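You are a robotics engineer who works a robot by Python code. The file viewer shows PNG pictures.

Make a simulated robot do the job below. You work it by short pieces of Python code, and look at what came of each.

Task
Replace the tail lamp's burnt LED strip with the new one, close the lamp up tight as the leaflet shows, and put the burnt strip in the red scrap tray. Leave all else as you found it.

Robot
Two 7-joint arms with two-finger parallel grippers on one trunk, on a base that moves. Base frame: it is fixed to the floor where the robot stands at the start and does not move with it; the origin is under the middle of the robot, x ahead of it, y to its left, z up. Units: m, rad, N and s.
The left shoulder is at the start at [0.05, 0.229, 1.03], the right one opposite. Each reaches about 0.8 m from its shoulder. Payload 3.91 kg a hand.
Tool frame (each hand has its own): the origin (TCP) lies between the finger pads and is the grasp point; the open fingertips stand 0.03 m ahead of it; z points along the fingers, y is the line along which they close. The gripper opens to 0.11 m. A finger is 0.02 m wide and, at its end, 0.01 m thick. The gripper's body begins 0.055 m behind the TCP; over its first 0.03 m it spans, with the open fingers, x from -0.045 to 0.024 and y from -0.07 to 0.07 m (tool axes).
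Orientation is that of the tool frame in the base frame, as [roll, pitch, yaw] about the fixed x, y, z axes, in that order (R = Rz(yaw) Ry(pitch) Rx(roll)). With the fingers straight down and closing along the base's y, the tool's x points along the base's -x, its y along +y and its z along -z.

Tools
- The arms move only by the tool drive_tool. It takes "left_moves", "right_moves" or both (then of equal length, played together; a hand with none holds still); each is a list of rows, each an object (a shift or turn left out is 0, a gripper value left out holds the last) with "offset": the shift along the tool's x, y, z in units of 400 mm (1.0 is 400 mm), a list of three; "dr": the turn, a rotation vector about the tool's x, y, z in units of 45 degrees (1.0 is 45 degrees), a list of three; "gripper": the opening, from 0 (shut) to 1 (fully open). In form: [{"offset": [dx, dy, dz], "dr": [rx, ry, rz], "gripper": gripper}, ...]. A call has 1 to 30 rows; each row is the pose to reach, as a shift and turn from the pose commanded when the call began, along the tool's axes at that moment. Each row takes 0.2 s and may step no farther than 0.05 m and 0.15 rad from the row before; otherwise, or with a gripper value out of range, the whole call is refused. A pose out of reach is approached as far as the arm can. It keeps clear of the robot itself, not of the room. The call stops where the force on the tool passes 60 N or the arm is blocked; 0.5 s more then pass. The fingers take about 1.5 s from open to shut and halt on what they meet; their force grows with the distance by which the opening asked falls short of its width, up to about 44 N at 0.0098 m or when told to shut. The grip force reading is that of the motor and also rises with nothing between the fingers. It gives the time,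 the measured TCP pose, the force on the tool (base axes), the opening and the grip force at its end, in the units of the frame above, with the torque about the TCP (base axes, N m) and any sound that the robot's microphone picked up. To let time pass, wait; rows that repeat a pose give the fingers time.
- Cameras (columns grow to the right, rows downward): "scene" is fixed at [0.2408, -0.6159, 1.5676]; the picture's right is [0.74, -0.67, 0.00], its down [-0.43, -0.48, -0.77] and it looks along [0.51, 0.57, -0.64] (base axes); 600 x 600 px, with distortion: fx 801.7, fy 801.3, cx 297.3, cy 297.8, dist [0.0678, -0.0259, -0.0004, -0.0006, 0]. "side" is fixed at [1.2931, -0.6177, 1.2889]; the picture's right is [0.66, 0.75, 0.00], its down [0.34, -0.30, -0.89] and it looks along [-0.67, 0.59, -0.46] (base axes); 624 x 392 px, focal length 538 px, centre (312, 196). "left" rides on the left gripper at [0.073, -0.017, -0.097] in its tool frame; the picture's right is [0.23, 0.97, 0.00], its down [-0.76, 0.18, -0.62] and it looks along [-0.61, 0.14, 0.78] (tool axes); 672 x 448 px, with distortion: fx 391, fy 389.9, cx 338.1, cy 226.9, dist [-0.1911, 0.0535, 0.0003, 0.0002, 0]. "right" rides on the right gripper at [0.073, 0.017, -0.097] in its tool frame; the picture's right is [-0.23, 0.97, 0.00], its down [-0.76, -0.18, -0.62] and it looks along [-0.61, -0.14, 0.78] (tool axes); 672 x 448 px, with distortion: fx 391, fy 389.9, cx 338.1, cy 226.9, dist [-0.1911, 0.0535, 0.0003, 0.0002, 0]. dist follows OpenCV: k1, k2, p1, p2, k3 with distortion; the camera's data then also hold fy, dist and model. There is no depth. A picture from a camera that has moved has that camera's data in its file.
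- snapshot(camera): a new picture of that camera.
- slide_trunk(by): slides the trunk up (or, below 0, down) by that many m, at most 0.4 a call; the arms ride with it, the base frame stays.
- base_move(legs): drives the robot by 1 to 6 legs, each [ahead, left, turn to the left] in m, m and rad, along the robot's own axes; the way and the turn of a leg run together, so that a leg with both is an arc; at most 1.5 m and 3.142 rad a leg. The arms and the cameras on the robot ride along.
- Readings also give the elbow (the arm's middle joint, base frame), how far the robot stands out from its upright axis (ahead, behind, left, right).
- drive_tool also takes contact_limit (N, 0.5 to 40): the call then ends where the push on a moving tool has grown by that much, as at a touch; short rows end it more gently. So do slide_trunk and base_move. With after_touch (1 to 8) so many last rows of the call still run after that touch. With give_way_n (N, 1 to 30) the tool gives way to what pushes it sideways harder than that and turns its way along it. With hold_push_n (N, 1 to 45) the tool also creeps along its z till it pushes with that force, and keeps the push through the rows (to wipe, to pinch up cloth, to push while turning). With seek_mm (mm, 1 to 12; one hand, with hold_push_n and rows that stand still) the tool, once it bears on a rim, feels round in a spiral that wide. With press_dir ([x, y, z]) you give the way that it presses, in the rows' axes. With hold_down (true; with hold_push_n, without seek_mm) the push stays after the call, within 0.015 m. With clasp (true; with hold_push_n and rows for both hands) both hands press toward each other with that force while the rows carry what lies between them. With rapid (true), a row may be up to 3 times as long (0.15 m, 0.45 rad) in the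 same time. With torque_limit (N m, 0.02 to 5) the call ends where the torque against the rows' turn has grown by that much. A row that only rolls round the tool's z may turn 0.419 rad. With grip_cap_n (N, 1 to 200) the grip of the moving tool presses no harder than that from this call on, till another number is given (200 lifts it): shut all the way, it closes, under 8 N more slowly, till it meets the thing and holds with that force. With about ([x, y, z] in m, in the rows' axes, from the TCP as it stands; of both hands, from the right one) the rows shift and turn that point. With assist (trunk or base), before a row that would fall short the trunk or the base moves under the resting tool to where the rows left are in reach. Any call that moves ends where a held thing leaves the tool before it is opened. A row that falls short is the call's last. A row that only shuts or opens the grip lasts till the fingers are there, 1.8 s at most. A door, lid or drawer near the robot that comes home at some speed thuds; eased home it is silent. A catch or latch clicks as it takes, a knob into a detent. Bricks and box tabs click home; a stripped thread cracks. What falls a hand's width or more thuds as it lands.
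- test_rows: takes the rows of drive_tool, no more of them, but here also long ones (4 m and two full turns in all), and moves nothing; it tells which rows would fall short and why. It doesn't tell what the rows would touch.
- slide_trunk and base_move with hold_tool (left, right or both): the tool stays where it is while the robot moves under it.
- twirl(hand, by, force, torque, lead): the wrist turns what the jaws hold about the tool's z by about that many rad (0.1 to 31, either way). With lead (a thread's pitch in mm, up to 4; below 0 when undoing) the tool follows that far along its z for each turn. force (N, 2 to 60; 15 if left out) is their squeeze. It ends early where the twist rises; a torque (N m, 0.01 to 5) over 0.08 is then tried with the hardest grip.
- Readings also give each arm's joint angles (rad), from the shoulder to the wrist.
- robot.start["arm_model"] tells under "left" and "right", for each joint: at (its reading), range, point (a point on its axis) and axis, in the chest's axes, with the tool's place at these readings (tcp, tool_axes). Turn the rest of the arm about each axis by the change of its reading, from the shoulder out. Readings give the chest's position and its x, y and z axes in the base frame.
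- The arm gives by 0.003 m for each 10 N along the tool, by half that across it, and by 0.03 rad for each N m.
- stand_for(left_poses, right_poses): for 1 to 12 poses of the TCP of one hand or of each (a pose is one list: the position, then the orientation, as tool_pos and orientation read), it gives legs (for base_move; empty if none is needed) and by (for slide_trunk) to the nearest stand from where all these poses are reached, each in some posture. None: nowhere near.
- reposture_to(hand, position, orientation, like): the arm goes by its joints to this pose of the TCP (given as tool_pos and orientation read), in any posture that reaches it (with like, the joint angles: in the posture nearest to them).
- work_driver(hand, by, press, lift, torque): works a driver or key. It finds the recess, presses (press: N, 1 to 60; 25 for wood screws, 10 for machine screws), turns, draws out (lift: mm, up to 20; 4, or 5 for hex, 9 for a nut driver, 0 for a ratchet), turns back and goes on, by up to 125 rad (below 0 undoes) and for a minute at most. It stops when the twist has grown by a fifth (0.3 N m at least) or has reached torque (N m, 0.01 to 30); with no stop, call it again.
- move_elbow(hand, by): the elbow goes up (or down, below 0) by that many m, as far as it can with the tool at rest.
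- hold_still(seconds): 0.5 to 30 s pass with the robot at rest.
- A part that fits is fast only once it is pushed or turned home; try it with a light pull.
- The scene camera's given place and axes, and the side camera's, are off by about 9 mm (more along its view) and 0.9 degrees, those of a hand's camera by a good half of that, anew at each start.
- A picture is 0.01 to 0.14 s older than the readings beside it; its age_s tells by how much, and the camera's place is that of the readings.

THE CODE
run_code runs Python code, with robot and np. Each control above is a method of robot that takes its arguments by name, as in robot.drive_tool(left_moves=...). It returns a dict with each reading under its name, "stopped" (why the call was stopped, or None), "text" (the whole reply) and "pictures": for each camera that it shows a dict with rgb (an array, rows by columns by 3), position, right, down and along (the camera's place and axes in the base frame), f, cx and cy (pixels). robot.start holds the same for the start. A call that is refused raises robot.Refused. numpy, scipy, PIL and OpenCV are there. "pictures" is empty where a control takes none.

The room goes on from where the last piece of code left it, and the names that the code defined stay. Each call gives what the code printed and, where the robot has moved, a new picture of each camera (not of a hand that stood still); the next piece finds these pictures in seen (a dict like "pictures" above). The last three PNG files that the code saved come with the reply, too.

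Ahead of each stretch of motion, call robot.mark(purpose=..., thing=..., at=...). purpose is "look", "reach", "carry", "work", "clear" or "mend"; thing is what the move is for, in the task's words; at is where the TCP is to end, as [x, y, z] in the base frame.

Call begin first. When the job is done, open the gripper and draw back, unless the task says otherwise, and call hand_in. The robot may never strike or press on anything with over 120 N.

Request:
begin()

```text
The code runs in /workdir/runs/start0.
t: 0.0
left_tool_pos: [0.5127, 0.0698, 0.9641]
left_orientation: [3.141, 0.0, 3.141]
left_ft_force: [0.3, 0.2, 0.3]
left_wrist_torque: [-0.02, 0.0, -0.01]
left_width: 0.1098
left_grasp_force: 0.1
left_joint angles: [1.543, 0.262, -1.101, 1.325, 1.421, -2.011, 1.023]
left_elbow: [0.3535, 0.2933, 1.0292]
right_tool_pos: [0.3532, -0.3414, 1.0654]
right_orientation: [-3.141, 0.0, 3.142]
right_ft_force: [-0.5, 0.1, 0.3]
right_wrist_torque: [0.0, -0.01, 0.0]
right_width: 0.1099
right_grasp_force: 0.1
right_joint angles: [-0.14, 2.159, 0.532, 1.868, -0.906, 1.695, -2.599]
right_elbow: [0.0911, -0.4799, 1.2071]
trunk travel left (down, up): [-0.25, 0.253]
robot x, y, heading: [-0.0003, -0.0027, -0.003]
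stands out: [0.56, 0.295, 0.365, 0.555]
chest position: [0.0002, 0.0, 1.0289]
chest axes: [[1.0, 0.0, 0.0], [0.0, 1.0, 0.0], [0.0, 0.0, 1.0]]
at 0 s; pictures: scene, right, left, side
```

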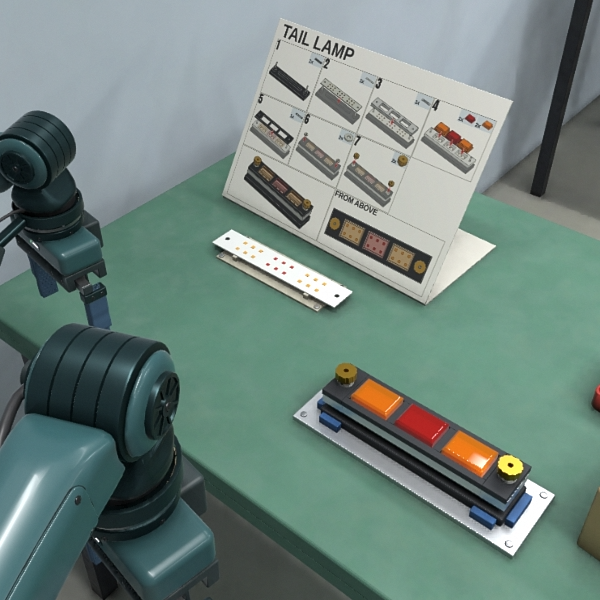

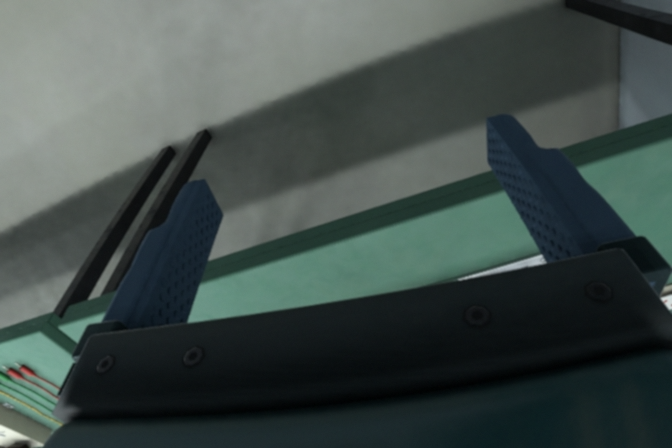

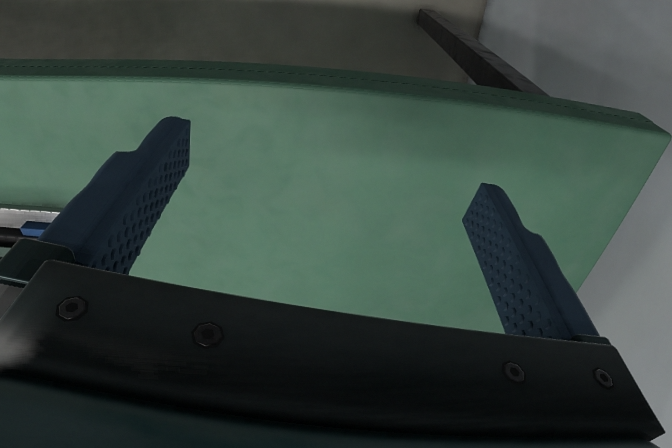

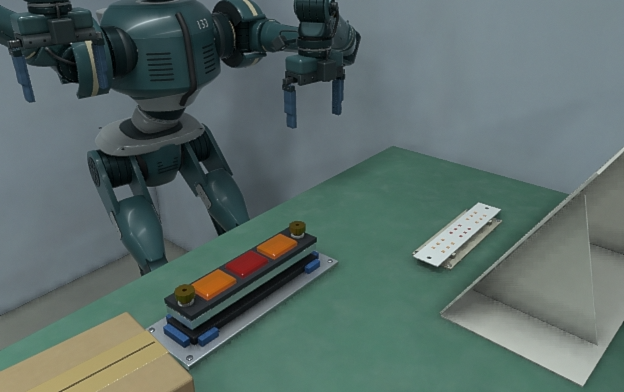

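```python
from PIL import Image
import cv2
print(robot.start.keys())
P=robot.start['pictures']
for k,v in P.items():
    print(k,{a:b for a,b in v.items() if a!='rgb'})
def crop(img,box,s,name):
    im=Image.fromarray(img).crop(box)
    im=im.resize((int(im.width*s),int(im.height*s)),Image.LANCZOS); im.save(name)
sc=P['scene']['rgb']
crop(sc,(215,10,525,310),4,'leaf.png')
crop(sc,(280,340,600,570),4,'lamp.png')
crop(P['side']['rgb'],(130,200,360,380),5,'lamp2.png')
print(robot.start['arm_model'])
print(robot.start['text'])
```

```text
dict_keys(['stopped', 'text', 't', 'left_tool_pos', 'left_orientation', 'left_ft_force', 'left_wrist_torque', 'left_width', 'left_grasp_force', 'left_joint angles', 'left_elbow', 'right_tool_pos', 'right_orientation', 'right_ft_force', 'right_wrist_torque', 'right_width', 'right_grasp_force', 'right_joint angles', 'right_elbow', 'trunk travel left (down, up)', 'robot x, y, heading', 'stands out', 'chest position', 'chest axes', 'pictures', 'arm_model'])
scene {'position': array([ 0.2408, -0.6159,  1.5676]), 'right': array([ 0.7421, -0.6703,  0.    ]), 'down': array([-0.4301, -0.4761, -0.767 ]), 'along': array([ 0.5142,  0.5692, -0.6416]), 'f': 801.7, 'cx': 297.3, 'cy': 297.8, 'fy': 801.3, 'dist': array([ 0.0678, -0.0259, -0.0004, -0.0006,  0.    ]), 'model': 'radial', 'age_s': 0.067}
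right {'position': array([ 0.2804, -0.3247,  1.1624]), 'right': array([2.257e-01, 9.742e-01, 3.000e-04]), 'down': array([ 0.7619, -0.1766,  0.6231]), 'along': array([ 0.6071, -0.1405, -0.7822]), 'f': 391.0, 'cx': 338.1, 'cy': 226.9, 'fy': 389.9, 'dist': array([-0.1911,  0.0535,  0.0003,  0.0002,  0.    ]), 'model': 'radial', 'age_s': 0.07}
left {'position': array([0.4401, 0.0517, 1.0629]), 'right': array([-0.2278,  0.9737, -0.0023]), 'down': array([0.7611, 0.1795, 0.6234]), 'along': array([ 0.6074,  0.1403, -0.7819]), 'f': 391.0, 'cx': 338.1, 'cy': 226.9, 'fy': 389.9, 'dist': array([-0.1911,  0.0535,  0.0003,  0.0002,  0.    ]), 'model': 'radial', 'age_s': 0.088}
side {'position': array([ 1.2931, -0.6177,  1.2889]), 'right': array([0.6614, 0.75  , 0.    ]), 'down': array([ 0.3422, -0.3018, -0.8898]), 'along': array([-0.6674,  0.5885, -0.4563]), 'f': 538.5, 'cx': 312.0, 'cy': 196.0, 'age_s': 0.083}
{'left': {'at': [1.542, 0.2618, -1.1013, 1.32418, 1.42035, -2.0101, 1.02224], 'range': [[-1.15192, 2.96706], [-0.40143, 2.56563], [-2.56563, 2.56563], [0.03491, 2.51327], [-2.86234, 2.86234], [-2.00713, 2.00713], [-3.00197, 3.00197]], 'point': [[0.05, 0.1646, 0.0], [0.05, 0.229, 0.0], [0.1398, 0.2531, -0.0026], [0.3542, 0.292, 0.0003], [0.417, 0.2271, 0.0384], [0.5133, 0.0696, 0.1252], [0.5133, 0.0696, 0.0702]], 'axis': [[0.0, -1.0, 0.0], [0.0288, 0.0, 0.9996], [-0.9655, -0.2589, 0.0278], [0.0914, -0.4369, -0.8948], [-0.4721, 0.7722, -0.4253], [-0.8532, -0.5216, 0.0], [0.0, 0.0, 1.0]], 'slides': [False, False, False, False, False, False, False], 'tcp': [0.5133, 0.0696, -0.0648], 'tool_axes': [[-1.0, -0.0001, 0.0], [-0.0001, 1.0, 0.0], [0.0, 0.0, -1.0]]}, 'right': {'at': [-0.1391, 2.15897, 0.5318, 1.86768, -0.90513, 1.69559, -2.59897], 'range': [[-1.15192, 2.96706], [-0.40143, 2.56563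], [-2.56563, 2.56563], [0.03491, 2.51327], [-2.86234, 2.86234], [-2.00713, 2.00713], [-3.00197, 3.00197]], 'point': [[0.05, -0.1646, 0.0], [0.05, -0.229, 0.0], [0.0572, -0.3064, 0.0511], [0.0921, -0.4813, 0.1763], [0.1805, -0.4463, 0.2005], [0.3538, -0.3418, 0.2259], [0.3538, -0.3418, 0.1709]], 'axis': [[0.0, -1.0, 0.0], [-0.9903, 0.0, 0.1386], [0.0769, -0.8319, 0.5495], [-0.4028, 0.4783, 0.7804], [0.8496, 0.5125, 0.1244], [-0.5165, 0.8563, 0.0], [0.0, 0.0, -1.0]], 'slides': [False, False, False, False, False, False, False], 'tcp': [0.3538, -0.3418, 0.0359], 'tool_axes': [[-1.0, 0.0, 0.0], [0.0, 1.0, 0.0], [0.0, 0.0, -1.0]]}}
t: 0.0
left_tool_pos: [0.5127, 0.0698, 0.9641]
left_orientation: [3.141, 0.0, 3.141]
left_ft_force: [0.3, 0.2, 0.3]
left_wrist_torque: [-0.02, 0.0, -0.01]
left_width: 0.1098
left_grasp_force: 0.1
left_joint angles: [1.543, 0.262, -1.101, 1.325, 1.421, -2.011, 1.023]
left_elbow: [0.3535, 0.2933, 1.0292]
right_tool_pos: [0.3532, -0.3414, 1.0654]
right_orientation: [-3.141, 0.0, 3.142]
right_ft_force: [-0.5, 0.1, 0.3]
right_wrist_torque: [0.0, -0.01, 0.0]
right_width: 0.1099
right_grasp_force: 0.1
right_joint angles: [-0.14, 2.159, 0.532, 1.868, -0.906, 1.695, -2.599]
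right_elbow: [0.0911, -0.4799, 1.2071]
trunk travel left (down, up): [-0.25, 0.253]
robot x, y, heading: [-0.0003, -0.0027, -0.003]
stands out: [0.56, 0.295, 0.365, 0.555]
chest position: [0.0002, 0.0, 1.0289]
chest axes: [[1.0, 0.0, 0.0], [0.0, 1.0, 0.0], [0.0, 0.0, 1.0]]
at 0 s; pictures: leaf.png, lamp.png, lamp2.png
```

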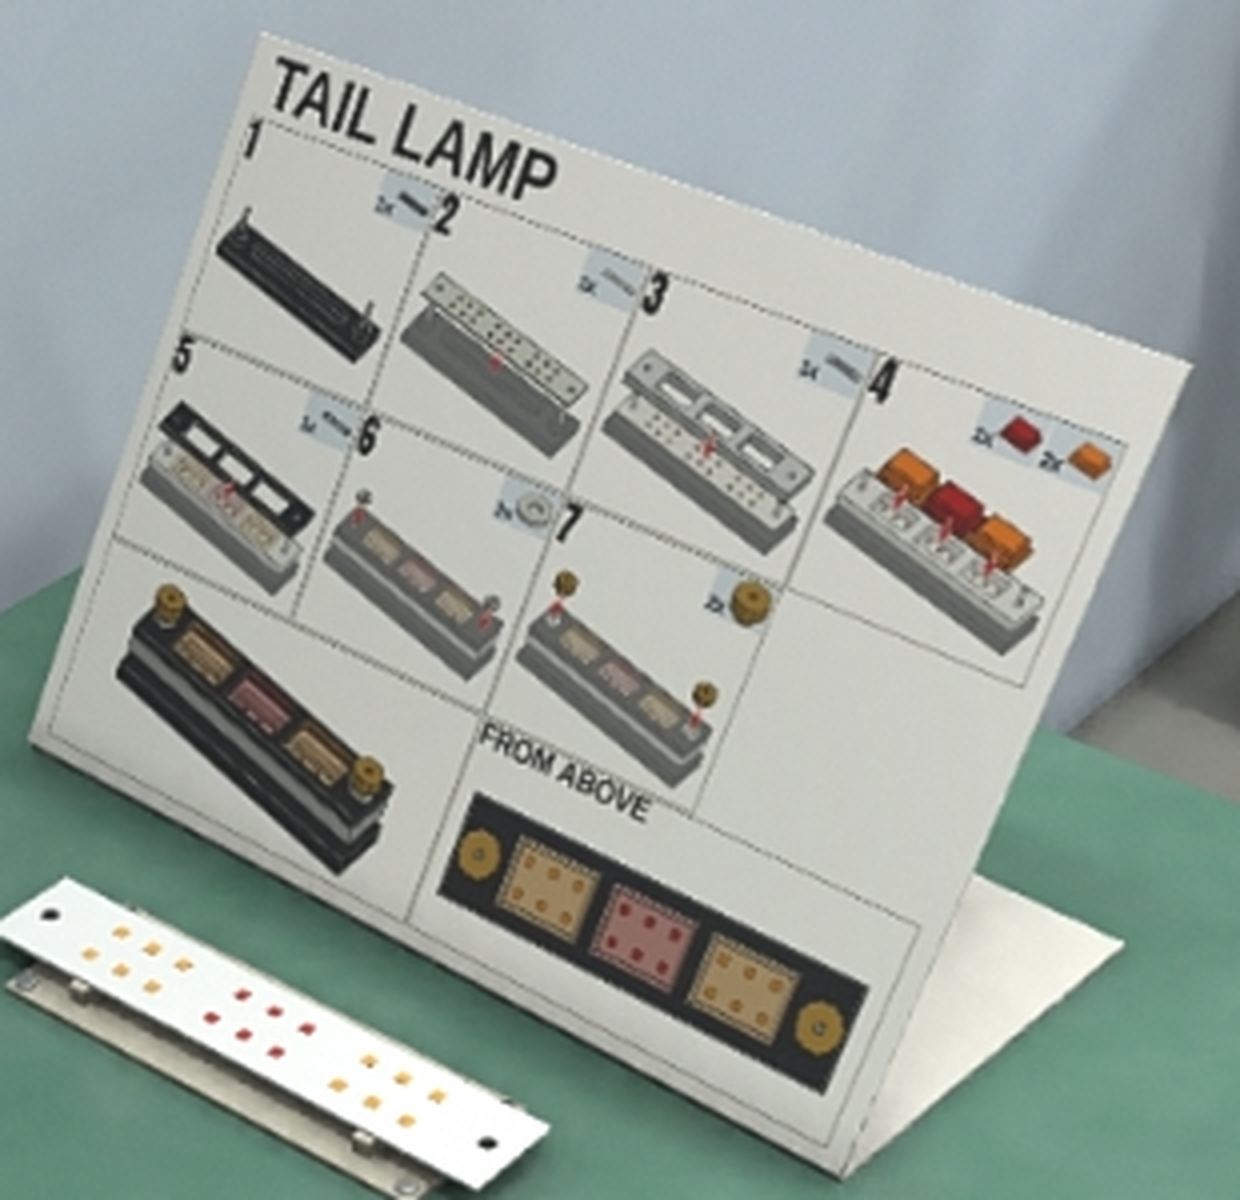

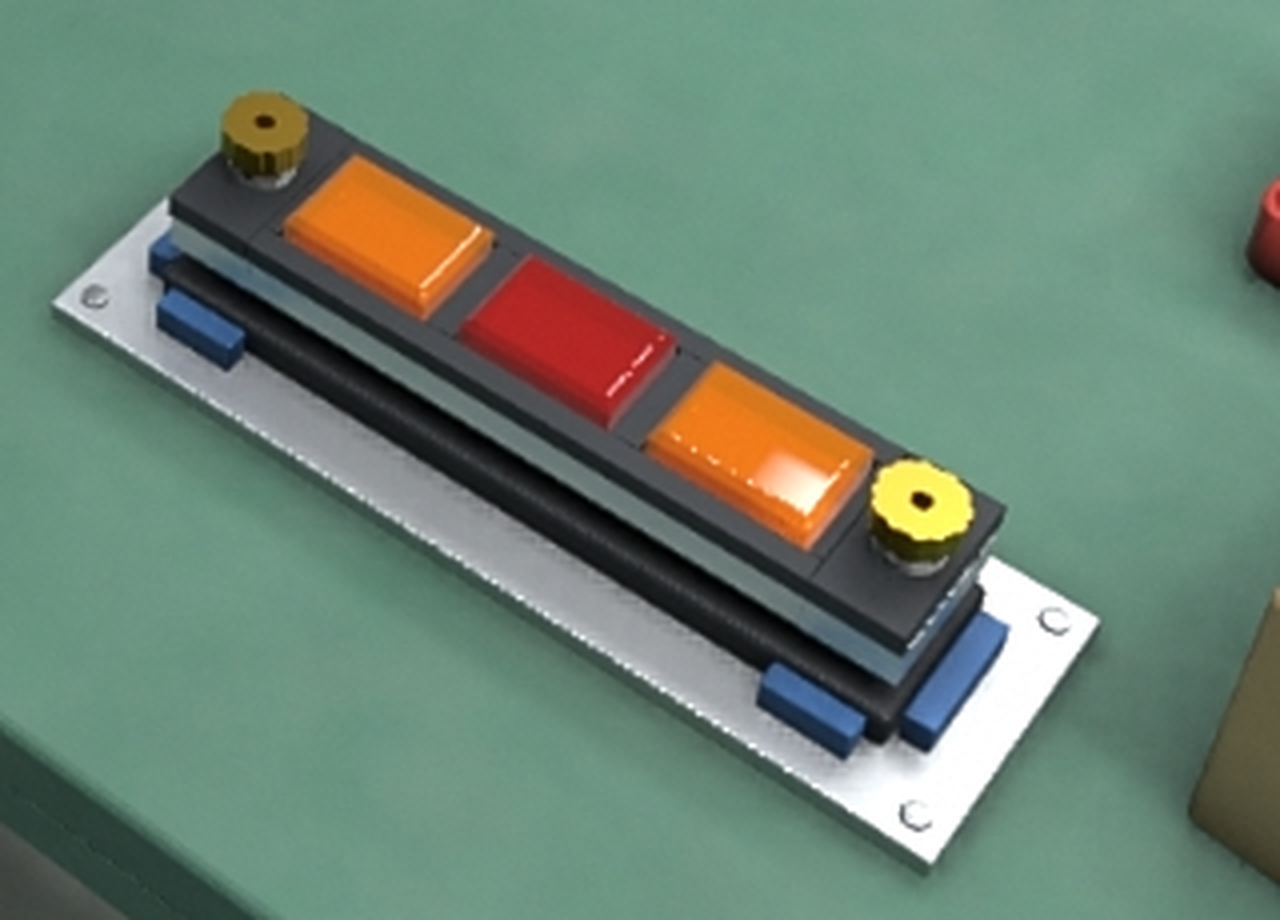

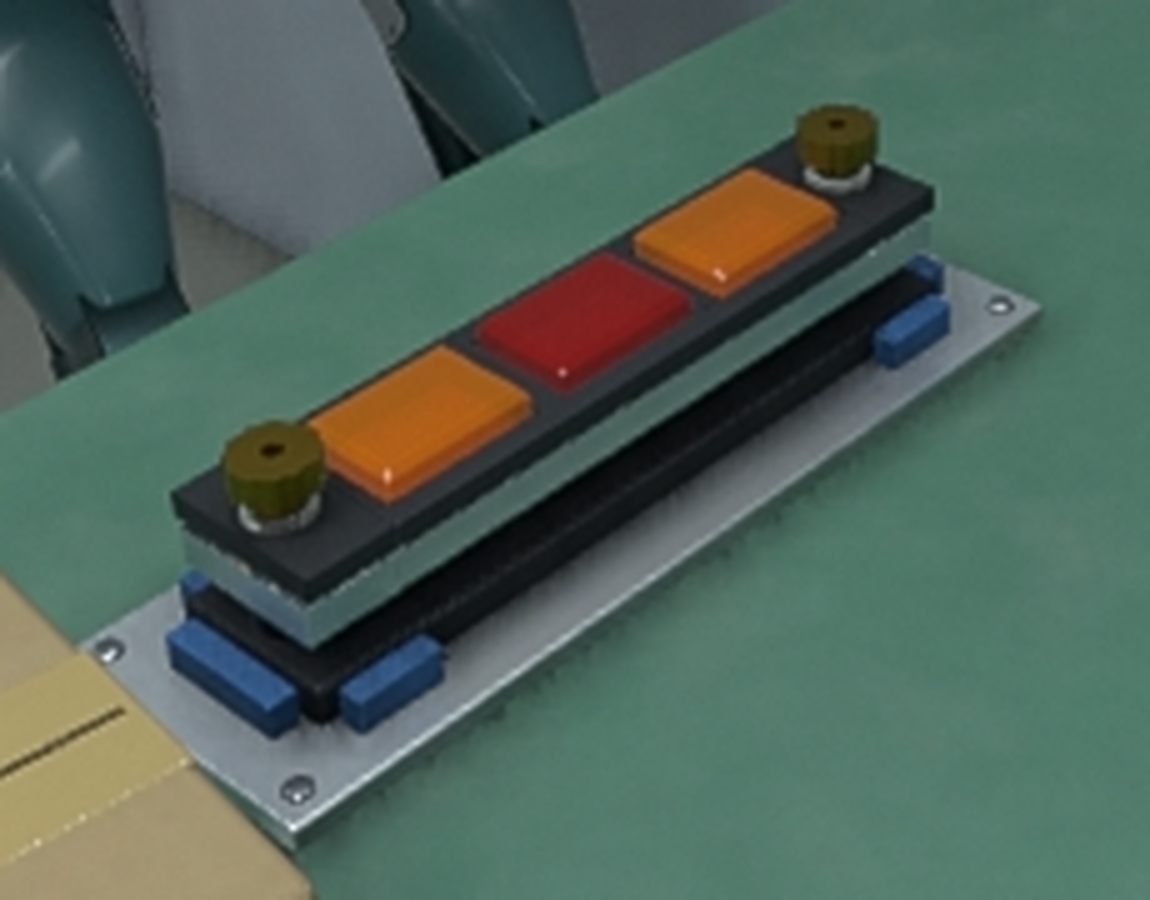

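```python
from scipy.spatial.transform import Rotation as Rot
from scipy.optimize import least_squares
np.set_printoptions(precision=4,suppress=True,linewidth=150)
def KD(c):
    K=np.array([[c['f'],0,c['cx']],[0,c.get('fy',c['f']),c['cy']],[0,0,1.]])
    return K,np.array(c.get('dist',np.zeros(5)),float)
def Rcam(c):
    M=np.array([c['right'],c['down'],c['along']],float).T
    U,_,V=np.linalg.svd(M); return U@V
def ray(c,uv):
    K,D=KD(c)
    p=cv2.undistortPointsIter(np.array(uv,float).reshape(-1,1,2),K,D,None,None,(3,100,1e-9)).reshape(-1,2)
    d=np.c_[p,np.ones(len(p))]@Rcam(c).T
    d/=np.linalg.norm(d,axis=1)[:,None]
    return d[0] if np.ndim(uv)==1 else d
def proj(c,X):
    K,D=KD(c); X=np.array(X,float)
    Y=(X.reshape(-1,3)-c['position'])@Rcam(c)
    p=cv2.projectPoints(Y,np.zeros(3),np.zeros(3),K,D)[0].reshape(-1,2)
    return p[0] if X.ndim==1 else p
def tri(obs):
    A=np.zeros((3,3));b=np.zeros(3)
    for c,uv in obs:
        d=ray(c,uv);M=np.eye(3)-np.outer(d,d);A+=M;b+=M@c['position']
    X=np.linalg.solve(A,b)
    return X,[np.round(proj(c,X)-uv,1) for c,uv in obs]
def onz(c,uv,z):
    d=ray(c,uv); return c['position']+d*(z-c['position'][2])/d[2]
S=P['scene'];D_=P['side']
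def cs(x,y,box=(280,340),s=4): return np.array([box[0]+(x+.5)/s-.5,box[1]+(y+.5)/s-.5])
def cd(x,y): return cs(x,y,(130,200),5)
pts={'nutL':(cs(264,122),cd(837,124)),'nutR':(cs(922,500),cd(273,451)),
'plate farR':(cs(1100,622),cd(293,826)),'screw farR':(cs(1053,620),cd(297,789)),'screw nearR':(cs(915,814),cd(108,650)),
'bezel nearR':(cs(903,636),cd(172,493)),'bezel farR':(cs(1005,507),cd(305,584)),
'holeR':(cs(487,1142,(215,10),4),None)}
for k,(a,b) in pts.items():
    if b is not None: print(k,tri([(S,a),(D_,b)]))
crop(D_['rgb'],(400,190,520,280),9,'strip2.png')
crop(sc,(200,220,360,320),7,'strip1.png')
```

```text
nutL (array([ 0.7408, -0.154 ,  0.8771]), [array([2.8, 6.5]), array([ 3.7, -4.1])])
nutR (array([ 0.7744, -0.3688,  0.8764]), [array([3.8, 5.2]), array([ 4.1, -3.3])])
plate farR (array([ 0.8284, -0.4025,  0.8105]), [array([3.5, 4.1]), array([ 3.8, -3. ])])
screw farR (array([ 0.8183, -0.3946,  0.8111]), [array([4. , 4.9]), array([ 4.4, -3.5])])
screw nearR (array([ 0.7394, -0.4059,  0.8099]), [array([4.1, 5.1]), array([ 4.2, -3. ])])
bezel nearR (array([ 0.749 , -0.3857,  0.8572]), [array([4.2, 5.5]), array([ 4.4, -3.3])])
bezel farR (array([ 0.8038, -0.3786,  0.8577]), [array([4. , 5.2]), array([ 4.4, -3.6])])
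at 0 s; pictures: strip2.png, strip1.png
```

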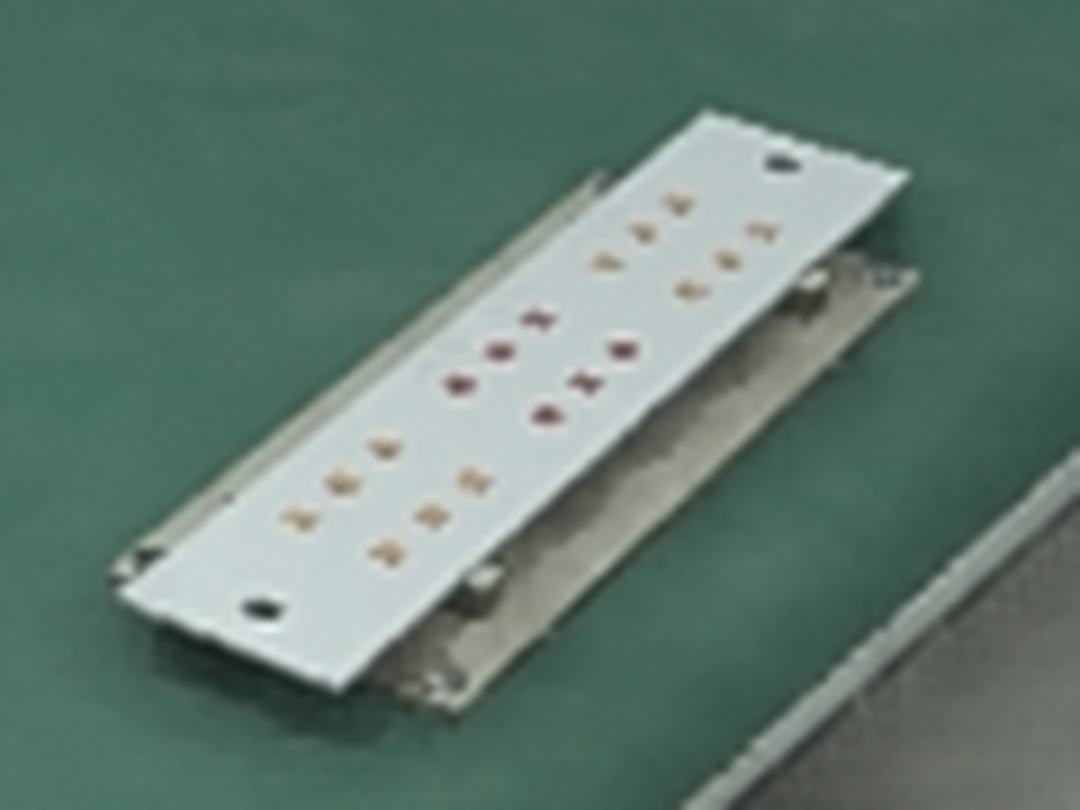

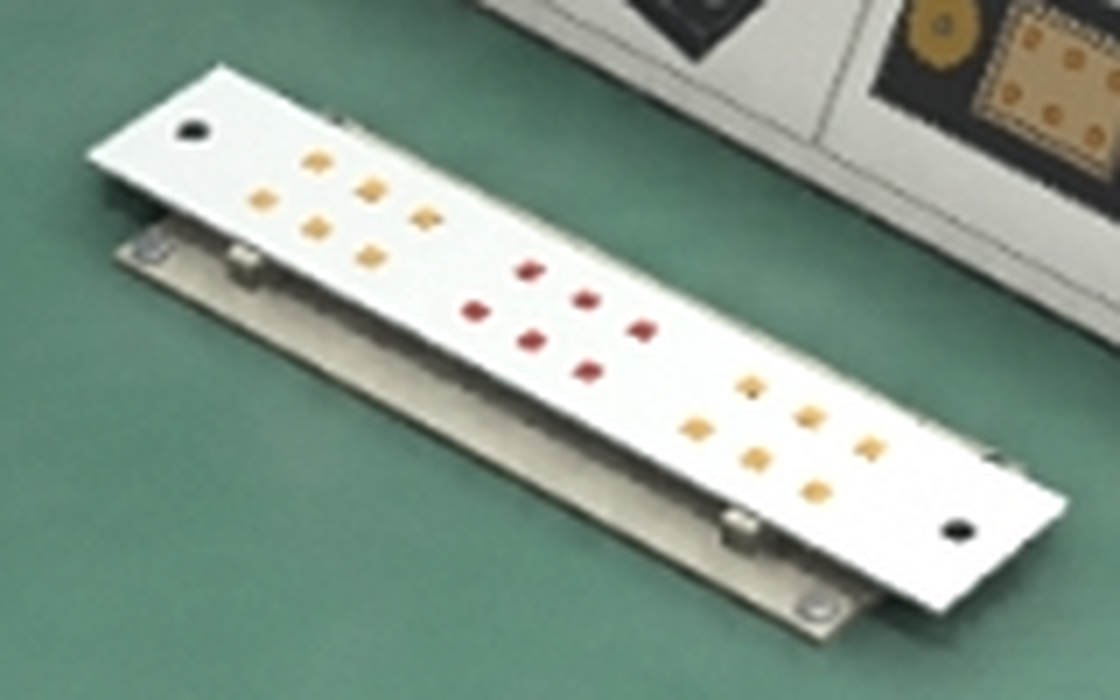

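```python
def grid(img,box,s,name,step=10,marks=None):
    from PIL import ImageDraw
    im=Image.fromarray(img).crop(box); im=im.resize((int(im.width*s),int(im.height*s)),Image.BICUBIC)
    d=ImageDraw.Draw(im)
    for x in range((box[0]//step+1)*step,box[2],step):
        X=(x+.5-box[0])*s; d.line([(X,0),(X,8)],fill=(255,255,0)); d.text((X+2,8),str(x),fill=(255,255,0))
    for y in range((box[1]//step+1)*step,box[3],step):
        Y=(y+.5-box[1])*s; d.line([(0,Y),(8,Y)],fill=(255,255,0)); d.text((10,Y-5),str(y),fill=(255,255,0))
    if marks is not None:
        for m in marks:
            X=(m[0]+.5-box[0])*s;Y=(m[1]+.5-box[1])*s
            d.line([(X-4,Y),(X+4,Y)],fill=(255,0,255));d.line([(X,Y-4),(X,Y+4)],fill=(255,0,255))
    im.save(name)
def tips(r,h):
    p=np.array(r[h+'_tool_pos']);R=Rot.from_euler('xyz',r[h+'_orientation']).as_matrix();w=r[h+'_width']/2
    return np.array([p+R@np.array([sx*0.01,sy*(w+t),0.03]) for sy in(-1,1) for t in (0,0.01) for sx in(-1,1)])
r0=robot.start
grid(sc,(10,220,140,350),8,'a.png',marks=proj(S,tips(r0,'left')))
grid(D_['rgb'],(260,50,370,140),9,'b.png',marks=proj(D_,tips(r0,'left')))
grid(D_['rgb'],(0,30,130,120),8,'c.png',marks=proj(D_,tips(r0,'right')))
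```

```text
at 0 s; pictures: a.png, b.png, c.png
```

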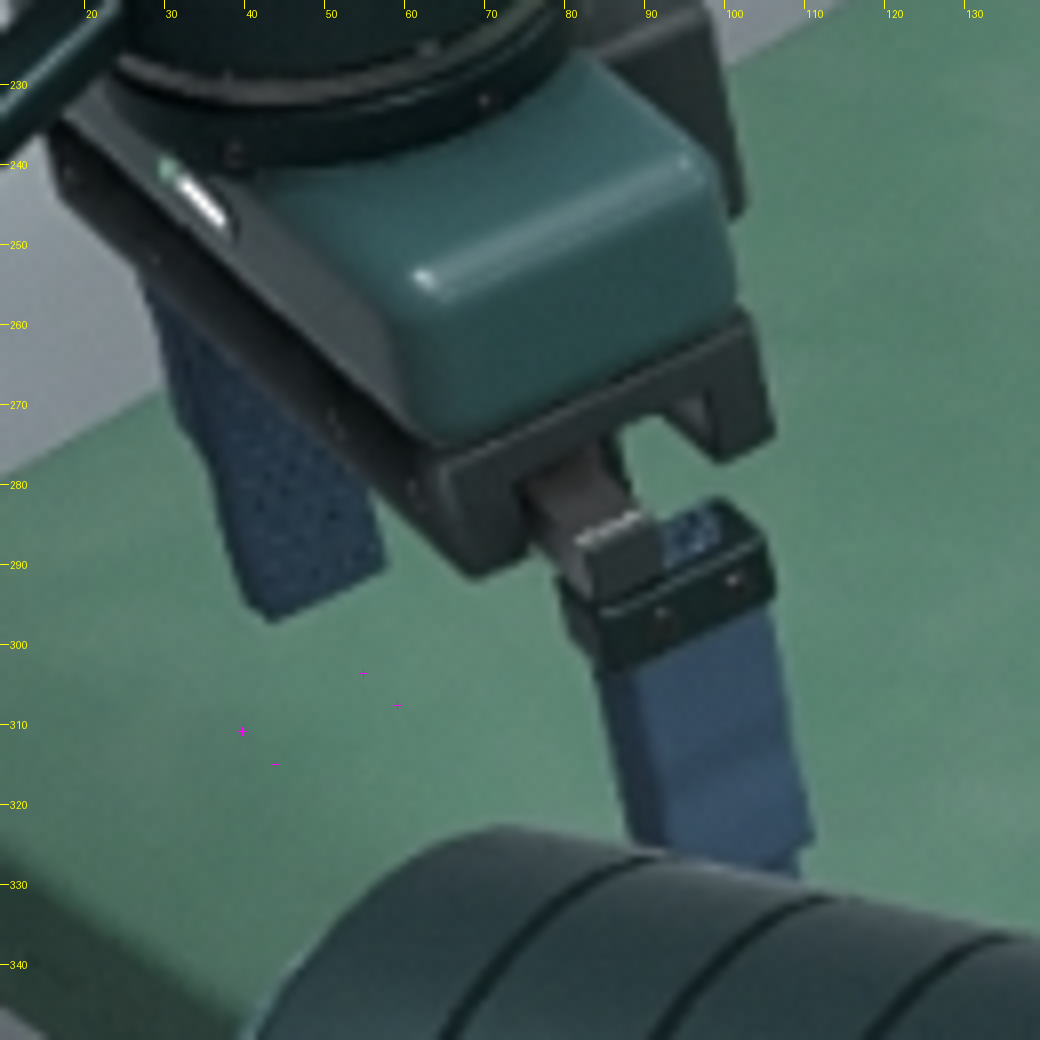

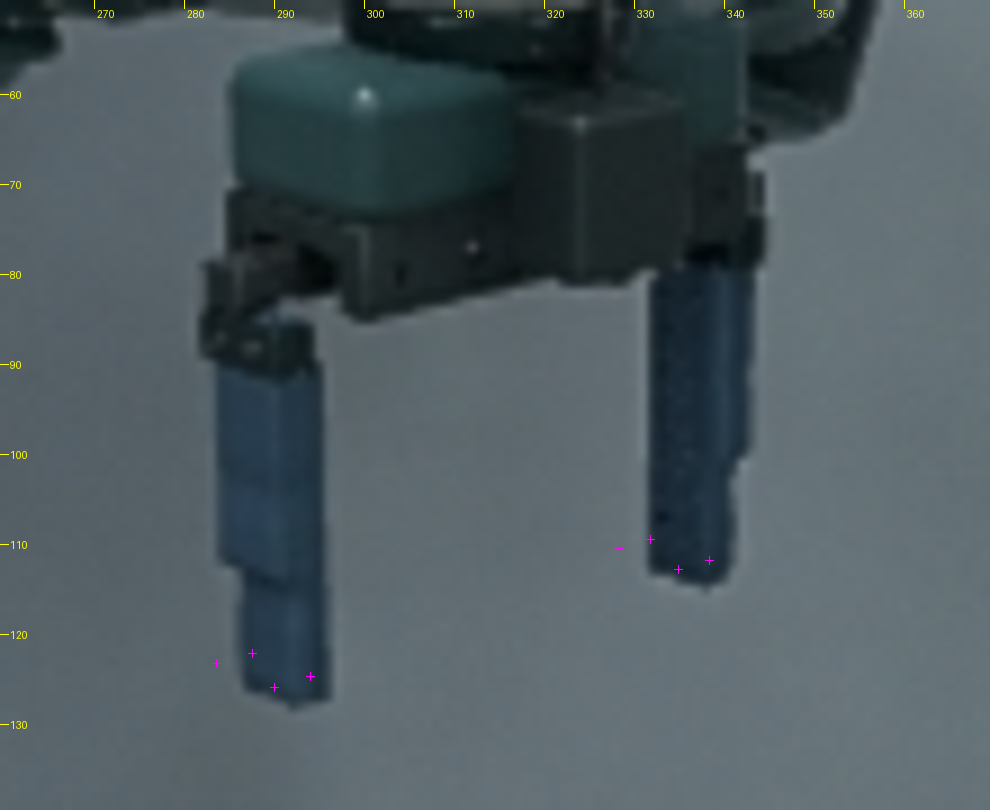

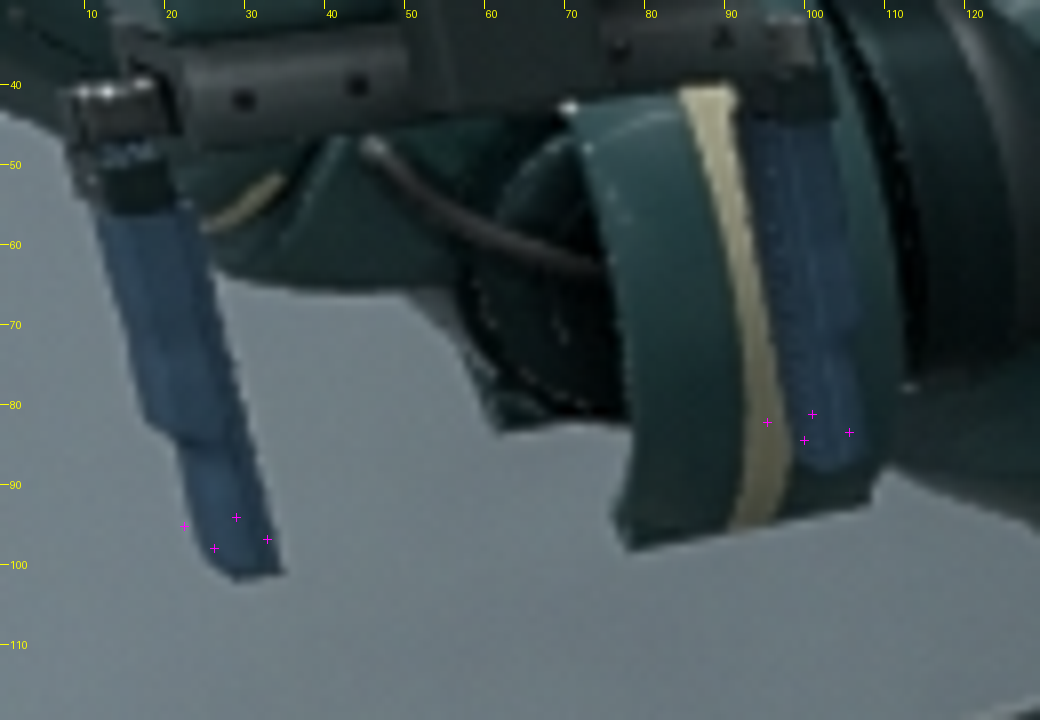

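```python
def adj(c,p):
    R=Rcam(c)@Rot.from_rotvec(p[3:]).as_matrix()
    d=dict(c);d['position']=c['position']+Rcam(c)@p[:3];d['right'],d['down'],d['along']=R.T;return d
def c1(x,y): return cs(x,y,(200,220),7)
def c2(x,y): return cs(x,y,(400,190),9)
sh={k:v for k,v in pts.items() if v[1] is not None}
sh.update({'holeL':(c1(193,131),c2(782,163)),'holeR':(c1(958,531),c2(263,608)),
 's nearL':(c1(85,156),c2(706,108)),'s farL':(c1(222,63),c2(912,175)),'s nearR':(c1(942,614),c2(117,596)),'s farR':(c1(1070,502),c2(338,690)),
 'red1':(c1(475,311),c2(538,319)),'red6':(c1(642,330),c2(546,414))})
def tip(r,h,sx,sy):
    p=np.array(r[h+'_tool_pos']);R=Rot.from_euler('xyz',r[h+'_orientation']).as_matrix();w=r[h+'_width']/2
    return p+R@np.array([sx*0.01,sy*w,0.03])
known=[('S',tip(r0,'left',1,1),(43.5,297.3)),('S',tip(r0,'left',-1,1),(57.9,290.3)),
('D',tip(r0,'left',1,1),(331.4,113)),('D',tip(r0,'left',-1,1),(338,115.3)),('D',tip(r0,'left',-1,-1),(296.3,127.3)),('D',tip(r0,'right',-1,-1),(35,101))]
names=list(sh)
def res(p):
    C={'S':adj(S,p[:6]),'D':adj(D_,p[6:12])};X=p[12:].reshape(-1,3);o=[]
    for i,k in enumerate(names):
        o+=list((proj(C['S'],X[i])-sh[k][0])/0.4)+list((proj(C['D'],X[i])-sh[k][1])/0.4)
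    for c,Y,uv in known:o+=list((proj(C[c],Y)-uv)/0.7)
    for j in(0,6): o+=list(p[j:j+3]/[.005,.005,.008])+list(p[j+3:j+6]/0.009)
    z=lambda k:X[names.index(k),2]
    o+=[(z('nutL')-z('nutR'))/.0005,(z('holeL')-z('holeR'))/.0005,(z('screw farR')-z('screw nearR'))/.0005]
    return np.array(o)
p0=np.r_[np.zeros(12),np.array([tri([(S,a),(D_,b)])[0] for a,b in sh.values()]).ravel()]
so=least_squares(res,p0);print(so.cost,so.x[:12])
Sc=adj(S,so.x[:6]);Dc=adj(D_,so.x[6:12]);fixp=so.x[:12].copy()
X=dict(zip(names,so.x[12:].reshape(-1,3)))
for k in X:print(k,X[k])
print(np.linalg.norm(X['nutL']-X['nutR']),np.linalg.norm(X['holeL']-X['holeR']),np.linalg.norm(X['s nearL']-X['s farL']),np.linalg.norm(X['s nearL']-X['s nearR']),np.linalg.norm(X['bezel nearR']-X['bezel farR']))
zt=X['plate farR'][2]-0.006
for n,c,uv in [('edge1',Sc,(0,318)),('edge2',Sc,(200,480)),('edge3',Sc,(340,590)),('corner',Dc,(393,146)),('e',Dc,(0,350)),('leafL',Sc,(222,197)),('leafR',Sc,(426,304)),('tray',Sc,(594,408)),('box',Sc,(578,543)),('faredge',Sc,(600,242))]:
    print(n,onz(c,uv,zt))
```

```text
9.529436620242436 [ 0.0015  0.0081  0.0047 -0.0116 -0.002  -0.0053 -0.0011 -0.0015  0.0048  0.0038 -0.0049  0.0049]
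nutL [ 0.7304 -0.1598  0.8734]
nutR [ 0.7628 -0.3731  0.8736]
plate farR [ 0.8163 -0.4067  0.8072]
screw farR [ 0.8063 -0.3988  0.808 ]
screw nearR [ 0.7277 -0.4106  0.808 ]
bezel nearR [ 0.7374 -0.3901  0.8551]
bezel farR [ 0.792  -0.3827  0.8546]
holeL [0.8366 0.2094 0.8125]
holeR [ 0.8686 -0.0036  0.8125]
s nearL [0.8128 0.2177 0.8129]
s farL [0.8573 0.2251 0.8125]
s nearR [ 0.8487 -0.0196  0.8121]
s farR [ 0.8923 -0.0127  0.8119]
red1 [0.8413 0.1174 0.8129]
red6 [0.8635 0.0884 0.8131]
0.21575541774789 0.2154539889948996 0.04512284731876249 0.24006496613272008 0.05507800658440986
edge1 [0.4928 0.2826 0.8012]
edge2 [ 0.5352 -0.1255  0.8012]
edge3 [ 0.5608 -0.3286  0.8012]
corner [0.4964 0.3386 0.8012]
e [ 0.6262 -0.571   0.8012]
leafL [0.9117 0.3204 0.8012]
leafR [ 0.961  -0.0937  0.8012]
tray [ 0.967  -0.3626  0.8012]
box [ 0.7877 -0.4568  0.8012]
faredge [ 1.2763 -0.1757  0.8012]
at 0 s; pictures: none, as the robot has not moved
```

```python
def avg(cam,n=6):
    L=[robot.snapshot(camera=cam) for i in range(n)]
    c=dict(L[-1]['pictures'][cam]); c['rgb']=np.clip(np.mean([l['pictures'][cam]['rgb'] for l in L],0)+.5,0,255).astype(np.uint8); return c
def gam(img,g=0.6): return (255*(img/255.)**g).astype(np.uint8)
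S0=avg('scene');D0=avg('side')
grid(gam(S0['rgb']),(460,440,560,540),11,'a.png')
grid(gam(D0['rgb']),(150,275,240,355),12,'b.png')
grid(gam(S0['rgb']),(305,355,385,440),12,'c.png')
print('box top corner side', [ (z,onz(Dc,(128,312),z)) for z in (0.85,0.87,0.89,0.91)])
```

```text
box top corner side [(0.85, array([ 0.7264, -0.4353,  0.85  ])), (0.87, array([ 0.752 , -0.4436,  0.87  ])), (0.89, array([ 0.7777, -0.4518,  0.89  ])), (0.91, array([ 0.8034, -0.46  ,  0.91  ]))]
at 0 s; pictures: a.png, b.png, c.png
```

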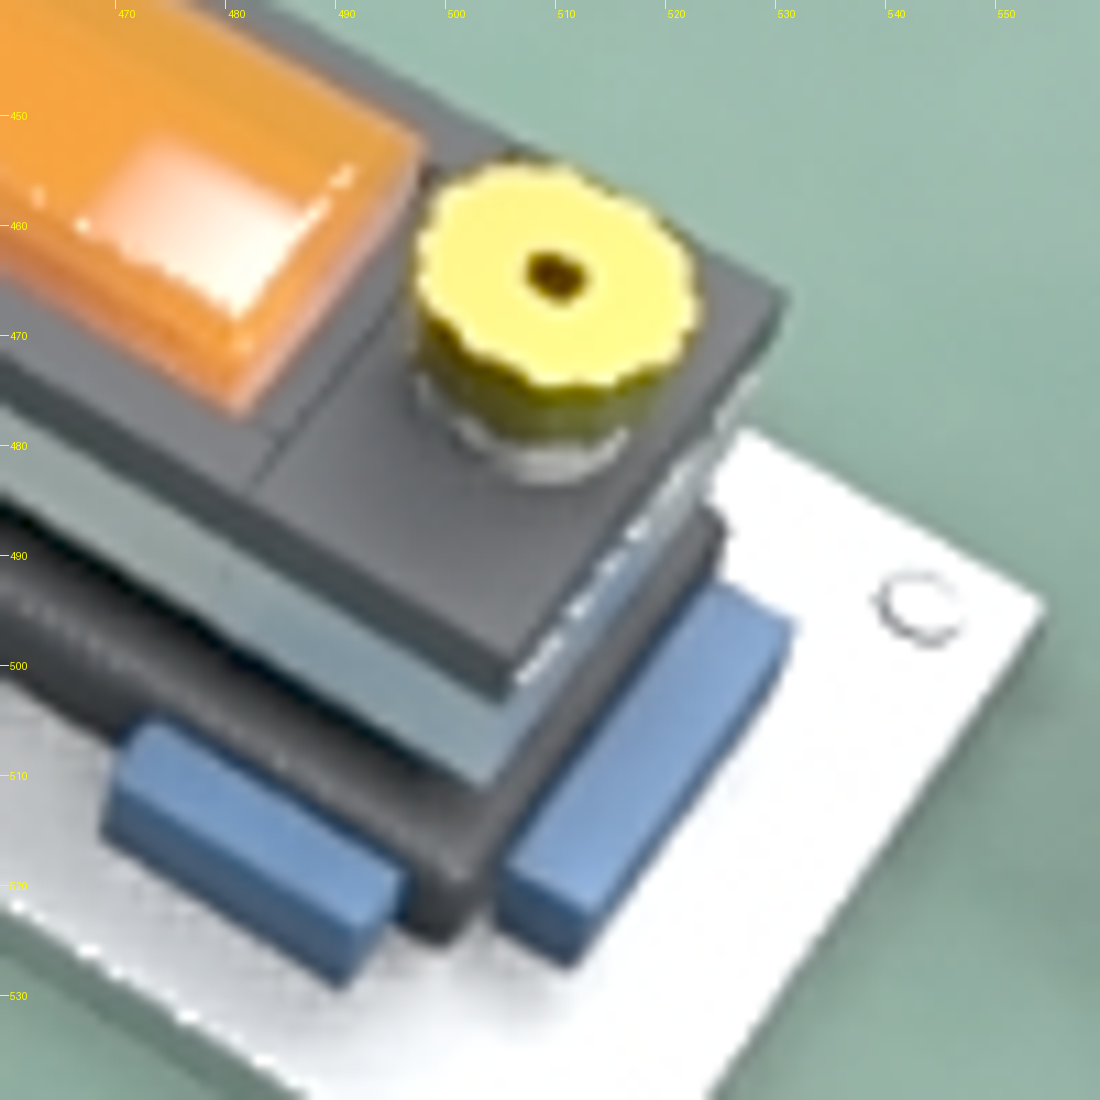

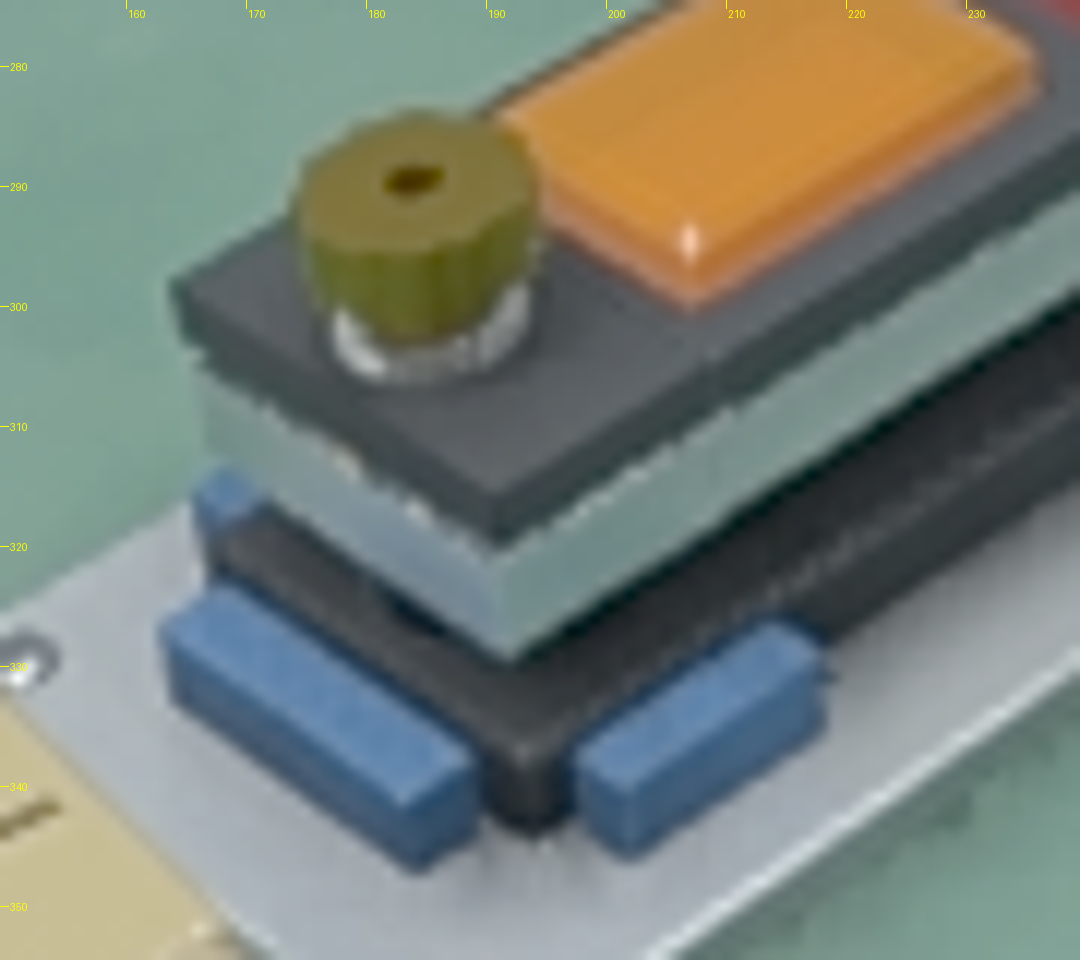

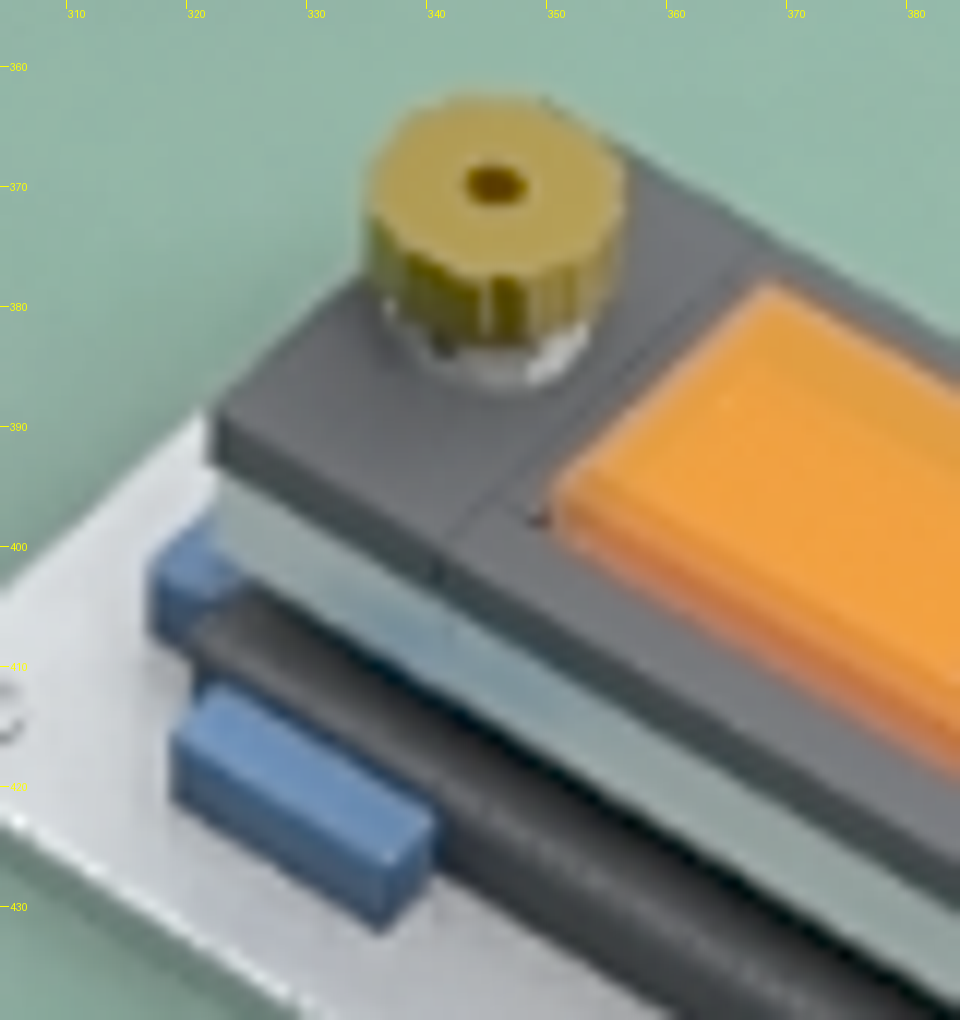

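```python
def zline(c,uv,xy):
    d=ray(c,uv);p=c['position'];t=np.dot(np.array(xy)-p[:2],d[:2])/np.dot(d[:2],d[:2]);return p+t*d
def g(x,y,box,s): return cs(x,y,box[:2],s)
bB=(150,275);bA=(460,440)
for n,uv in [('bez top',(497,485)),('bez bot',(500,548)),('refl top',(502,560)),('refl bot',(512,660)),('hous top',(530,752)),('hous bot',(535,835))]:
    print(n,zline(Dc,g(*uv,bB,12),X['bezel farR'][:2]))
for n,uv in [('bez top',(513,658)),('bez bot',(503,705)),('refl bot',(485,785))]:
    print(n,zline(Sc,g(*uv,bA,11),X['bezel nearR'][:2]))
print('nut dia',np.linalg.norm(onz(Sc,g(413,268,bA,11),.8736)-onz(Sc,g(700,285,bA,11),.8736)))
for uv in [(168,148),(203,131),(566,3)]: print('leg',onz(P['right'],uv,0))
print('leg',onz(P['left'],(425,12),0))
for uv in [(50,316),(250,268),(450,200),(665,135)]: print('edge',onz(P['right'],uv,0.8))
for uv in [(10,75),(250,80),(450,90),(670,135)]: print('edge',onz(P['left'],uv,0.8))
print('tray in side',proj(Dc,[0.967,-0.36,0.8]))
print('box',onz(Dc,(128,312),0.9),onz(Dc,(193,378),0.9),onz(Dc,(0,372),0.9))
grid(gam(S0['rgb']),(540,360,600,600),5,'a.png')
crop(gam(P['right']['rgb']),(0,280,200,448),4,'b.png')
AM=robot.start['arm_model']
def fk(h,q):
    m=AM[h];R=np.eye(3);t=np.zeros(3);pts=[]
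    for i in range(7):
        a=np.array(m['axis'][i]);p=np.array(m['point'][i]);pts.append(R@p+t)
        Ri=Rot.from_rotvec(a/np.linalg.norm(a)*(q[i]-m['at'][i])).as_matrix()
        t=t+R@(p-Ri@p);R=R@Ri
    return R@np.array(m['tcp'])+t,R@np.array(m['tool_axes']).T,pts
for h in AM:
    _,_,p=fk(h,AM[h]['at']);print(np.linalg.norm(p[3]-p[1]),np.linalg.norm(p[5]-p[3]))
    qs=np.linspace(0.03,1.2,8)
    print([round(np.linalg.norm(fk(h,np.r_[AM[h]['at'][:3],x,AM[h]['at'][4:]])[2][5]-p[1]),3) for x in qs])
```

```text
bez top [ 0.7922 -0.3822  0.8566]
bez bot [ 0.792  -0.3827  0.8485]
refl top [ 0.792  -0.3827  0.8469]
refl bot [ 0.7918 -0.3831  0.8337]
hous top [ 0.7921 -0.3826  0.8211]
hous bot [ 0.7918 -0.3832  0.8098]
bez top [ 0.7378 -0.3908  0.8546]
bez bot [ 0.7379 -0.391   0.8473]
refl bot [ 0.738  -0.3914  0.8347]
nut dia 0.026927725417125653
leg [ 0.7161 -1.02    0.    ]
leg [ 0.6904 -0.8735  0.    ]
leg [0.5305 0.2856 0.    ]
leg [0.5344 0.2975 0.    ]
edge [ 0.6393 -0.9057  0.8   ]
edge [ 0.6029 -0.5178  0.8   ]
edge [ 0.5522 -0.2565  0.8   ]
edge [ 0.5152 -0.      0.8   ]
edge [ 0.5591 -0.1718  0.8   ]
edge [0.5331 0.0112 0.8   ]
edge [0.508  0.1466 0.8   ]
edge [0.4877 0.3416 0.8   ]
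tray in side [296.2267 425.0087]
box [ 0.7905 -0.4559  0.9   ] [ 0.9257 -0.4516  0.9   ] [ 0.7938 -0.5882  0.9   ]
0.3106553234695971 0.3006236517641285
[np.float64(0.611), np.float64(0.611), np.float64(0.607), np.float64(0.599), np.float64(0.587), np.float64(0.57), np.float64(0.55), np.float64(0.526)]
0.310659604712296 0.3006780670418113
[np.float64(0.611), np.float64(0.611), np.float64(0.607), np.float64(0.599), np.float64(0.587), np.float64(0.571), np.float64(0.55), np.float64(0.526)]
at 0 s; pictures: a.png, b.png
```

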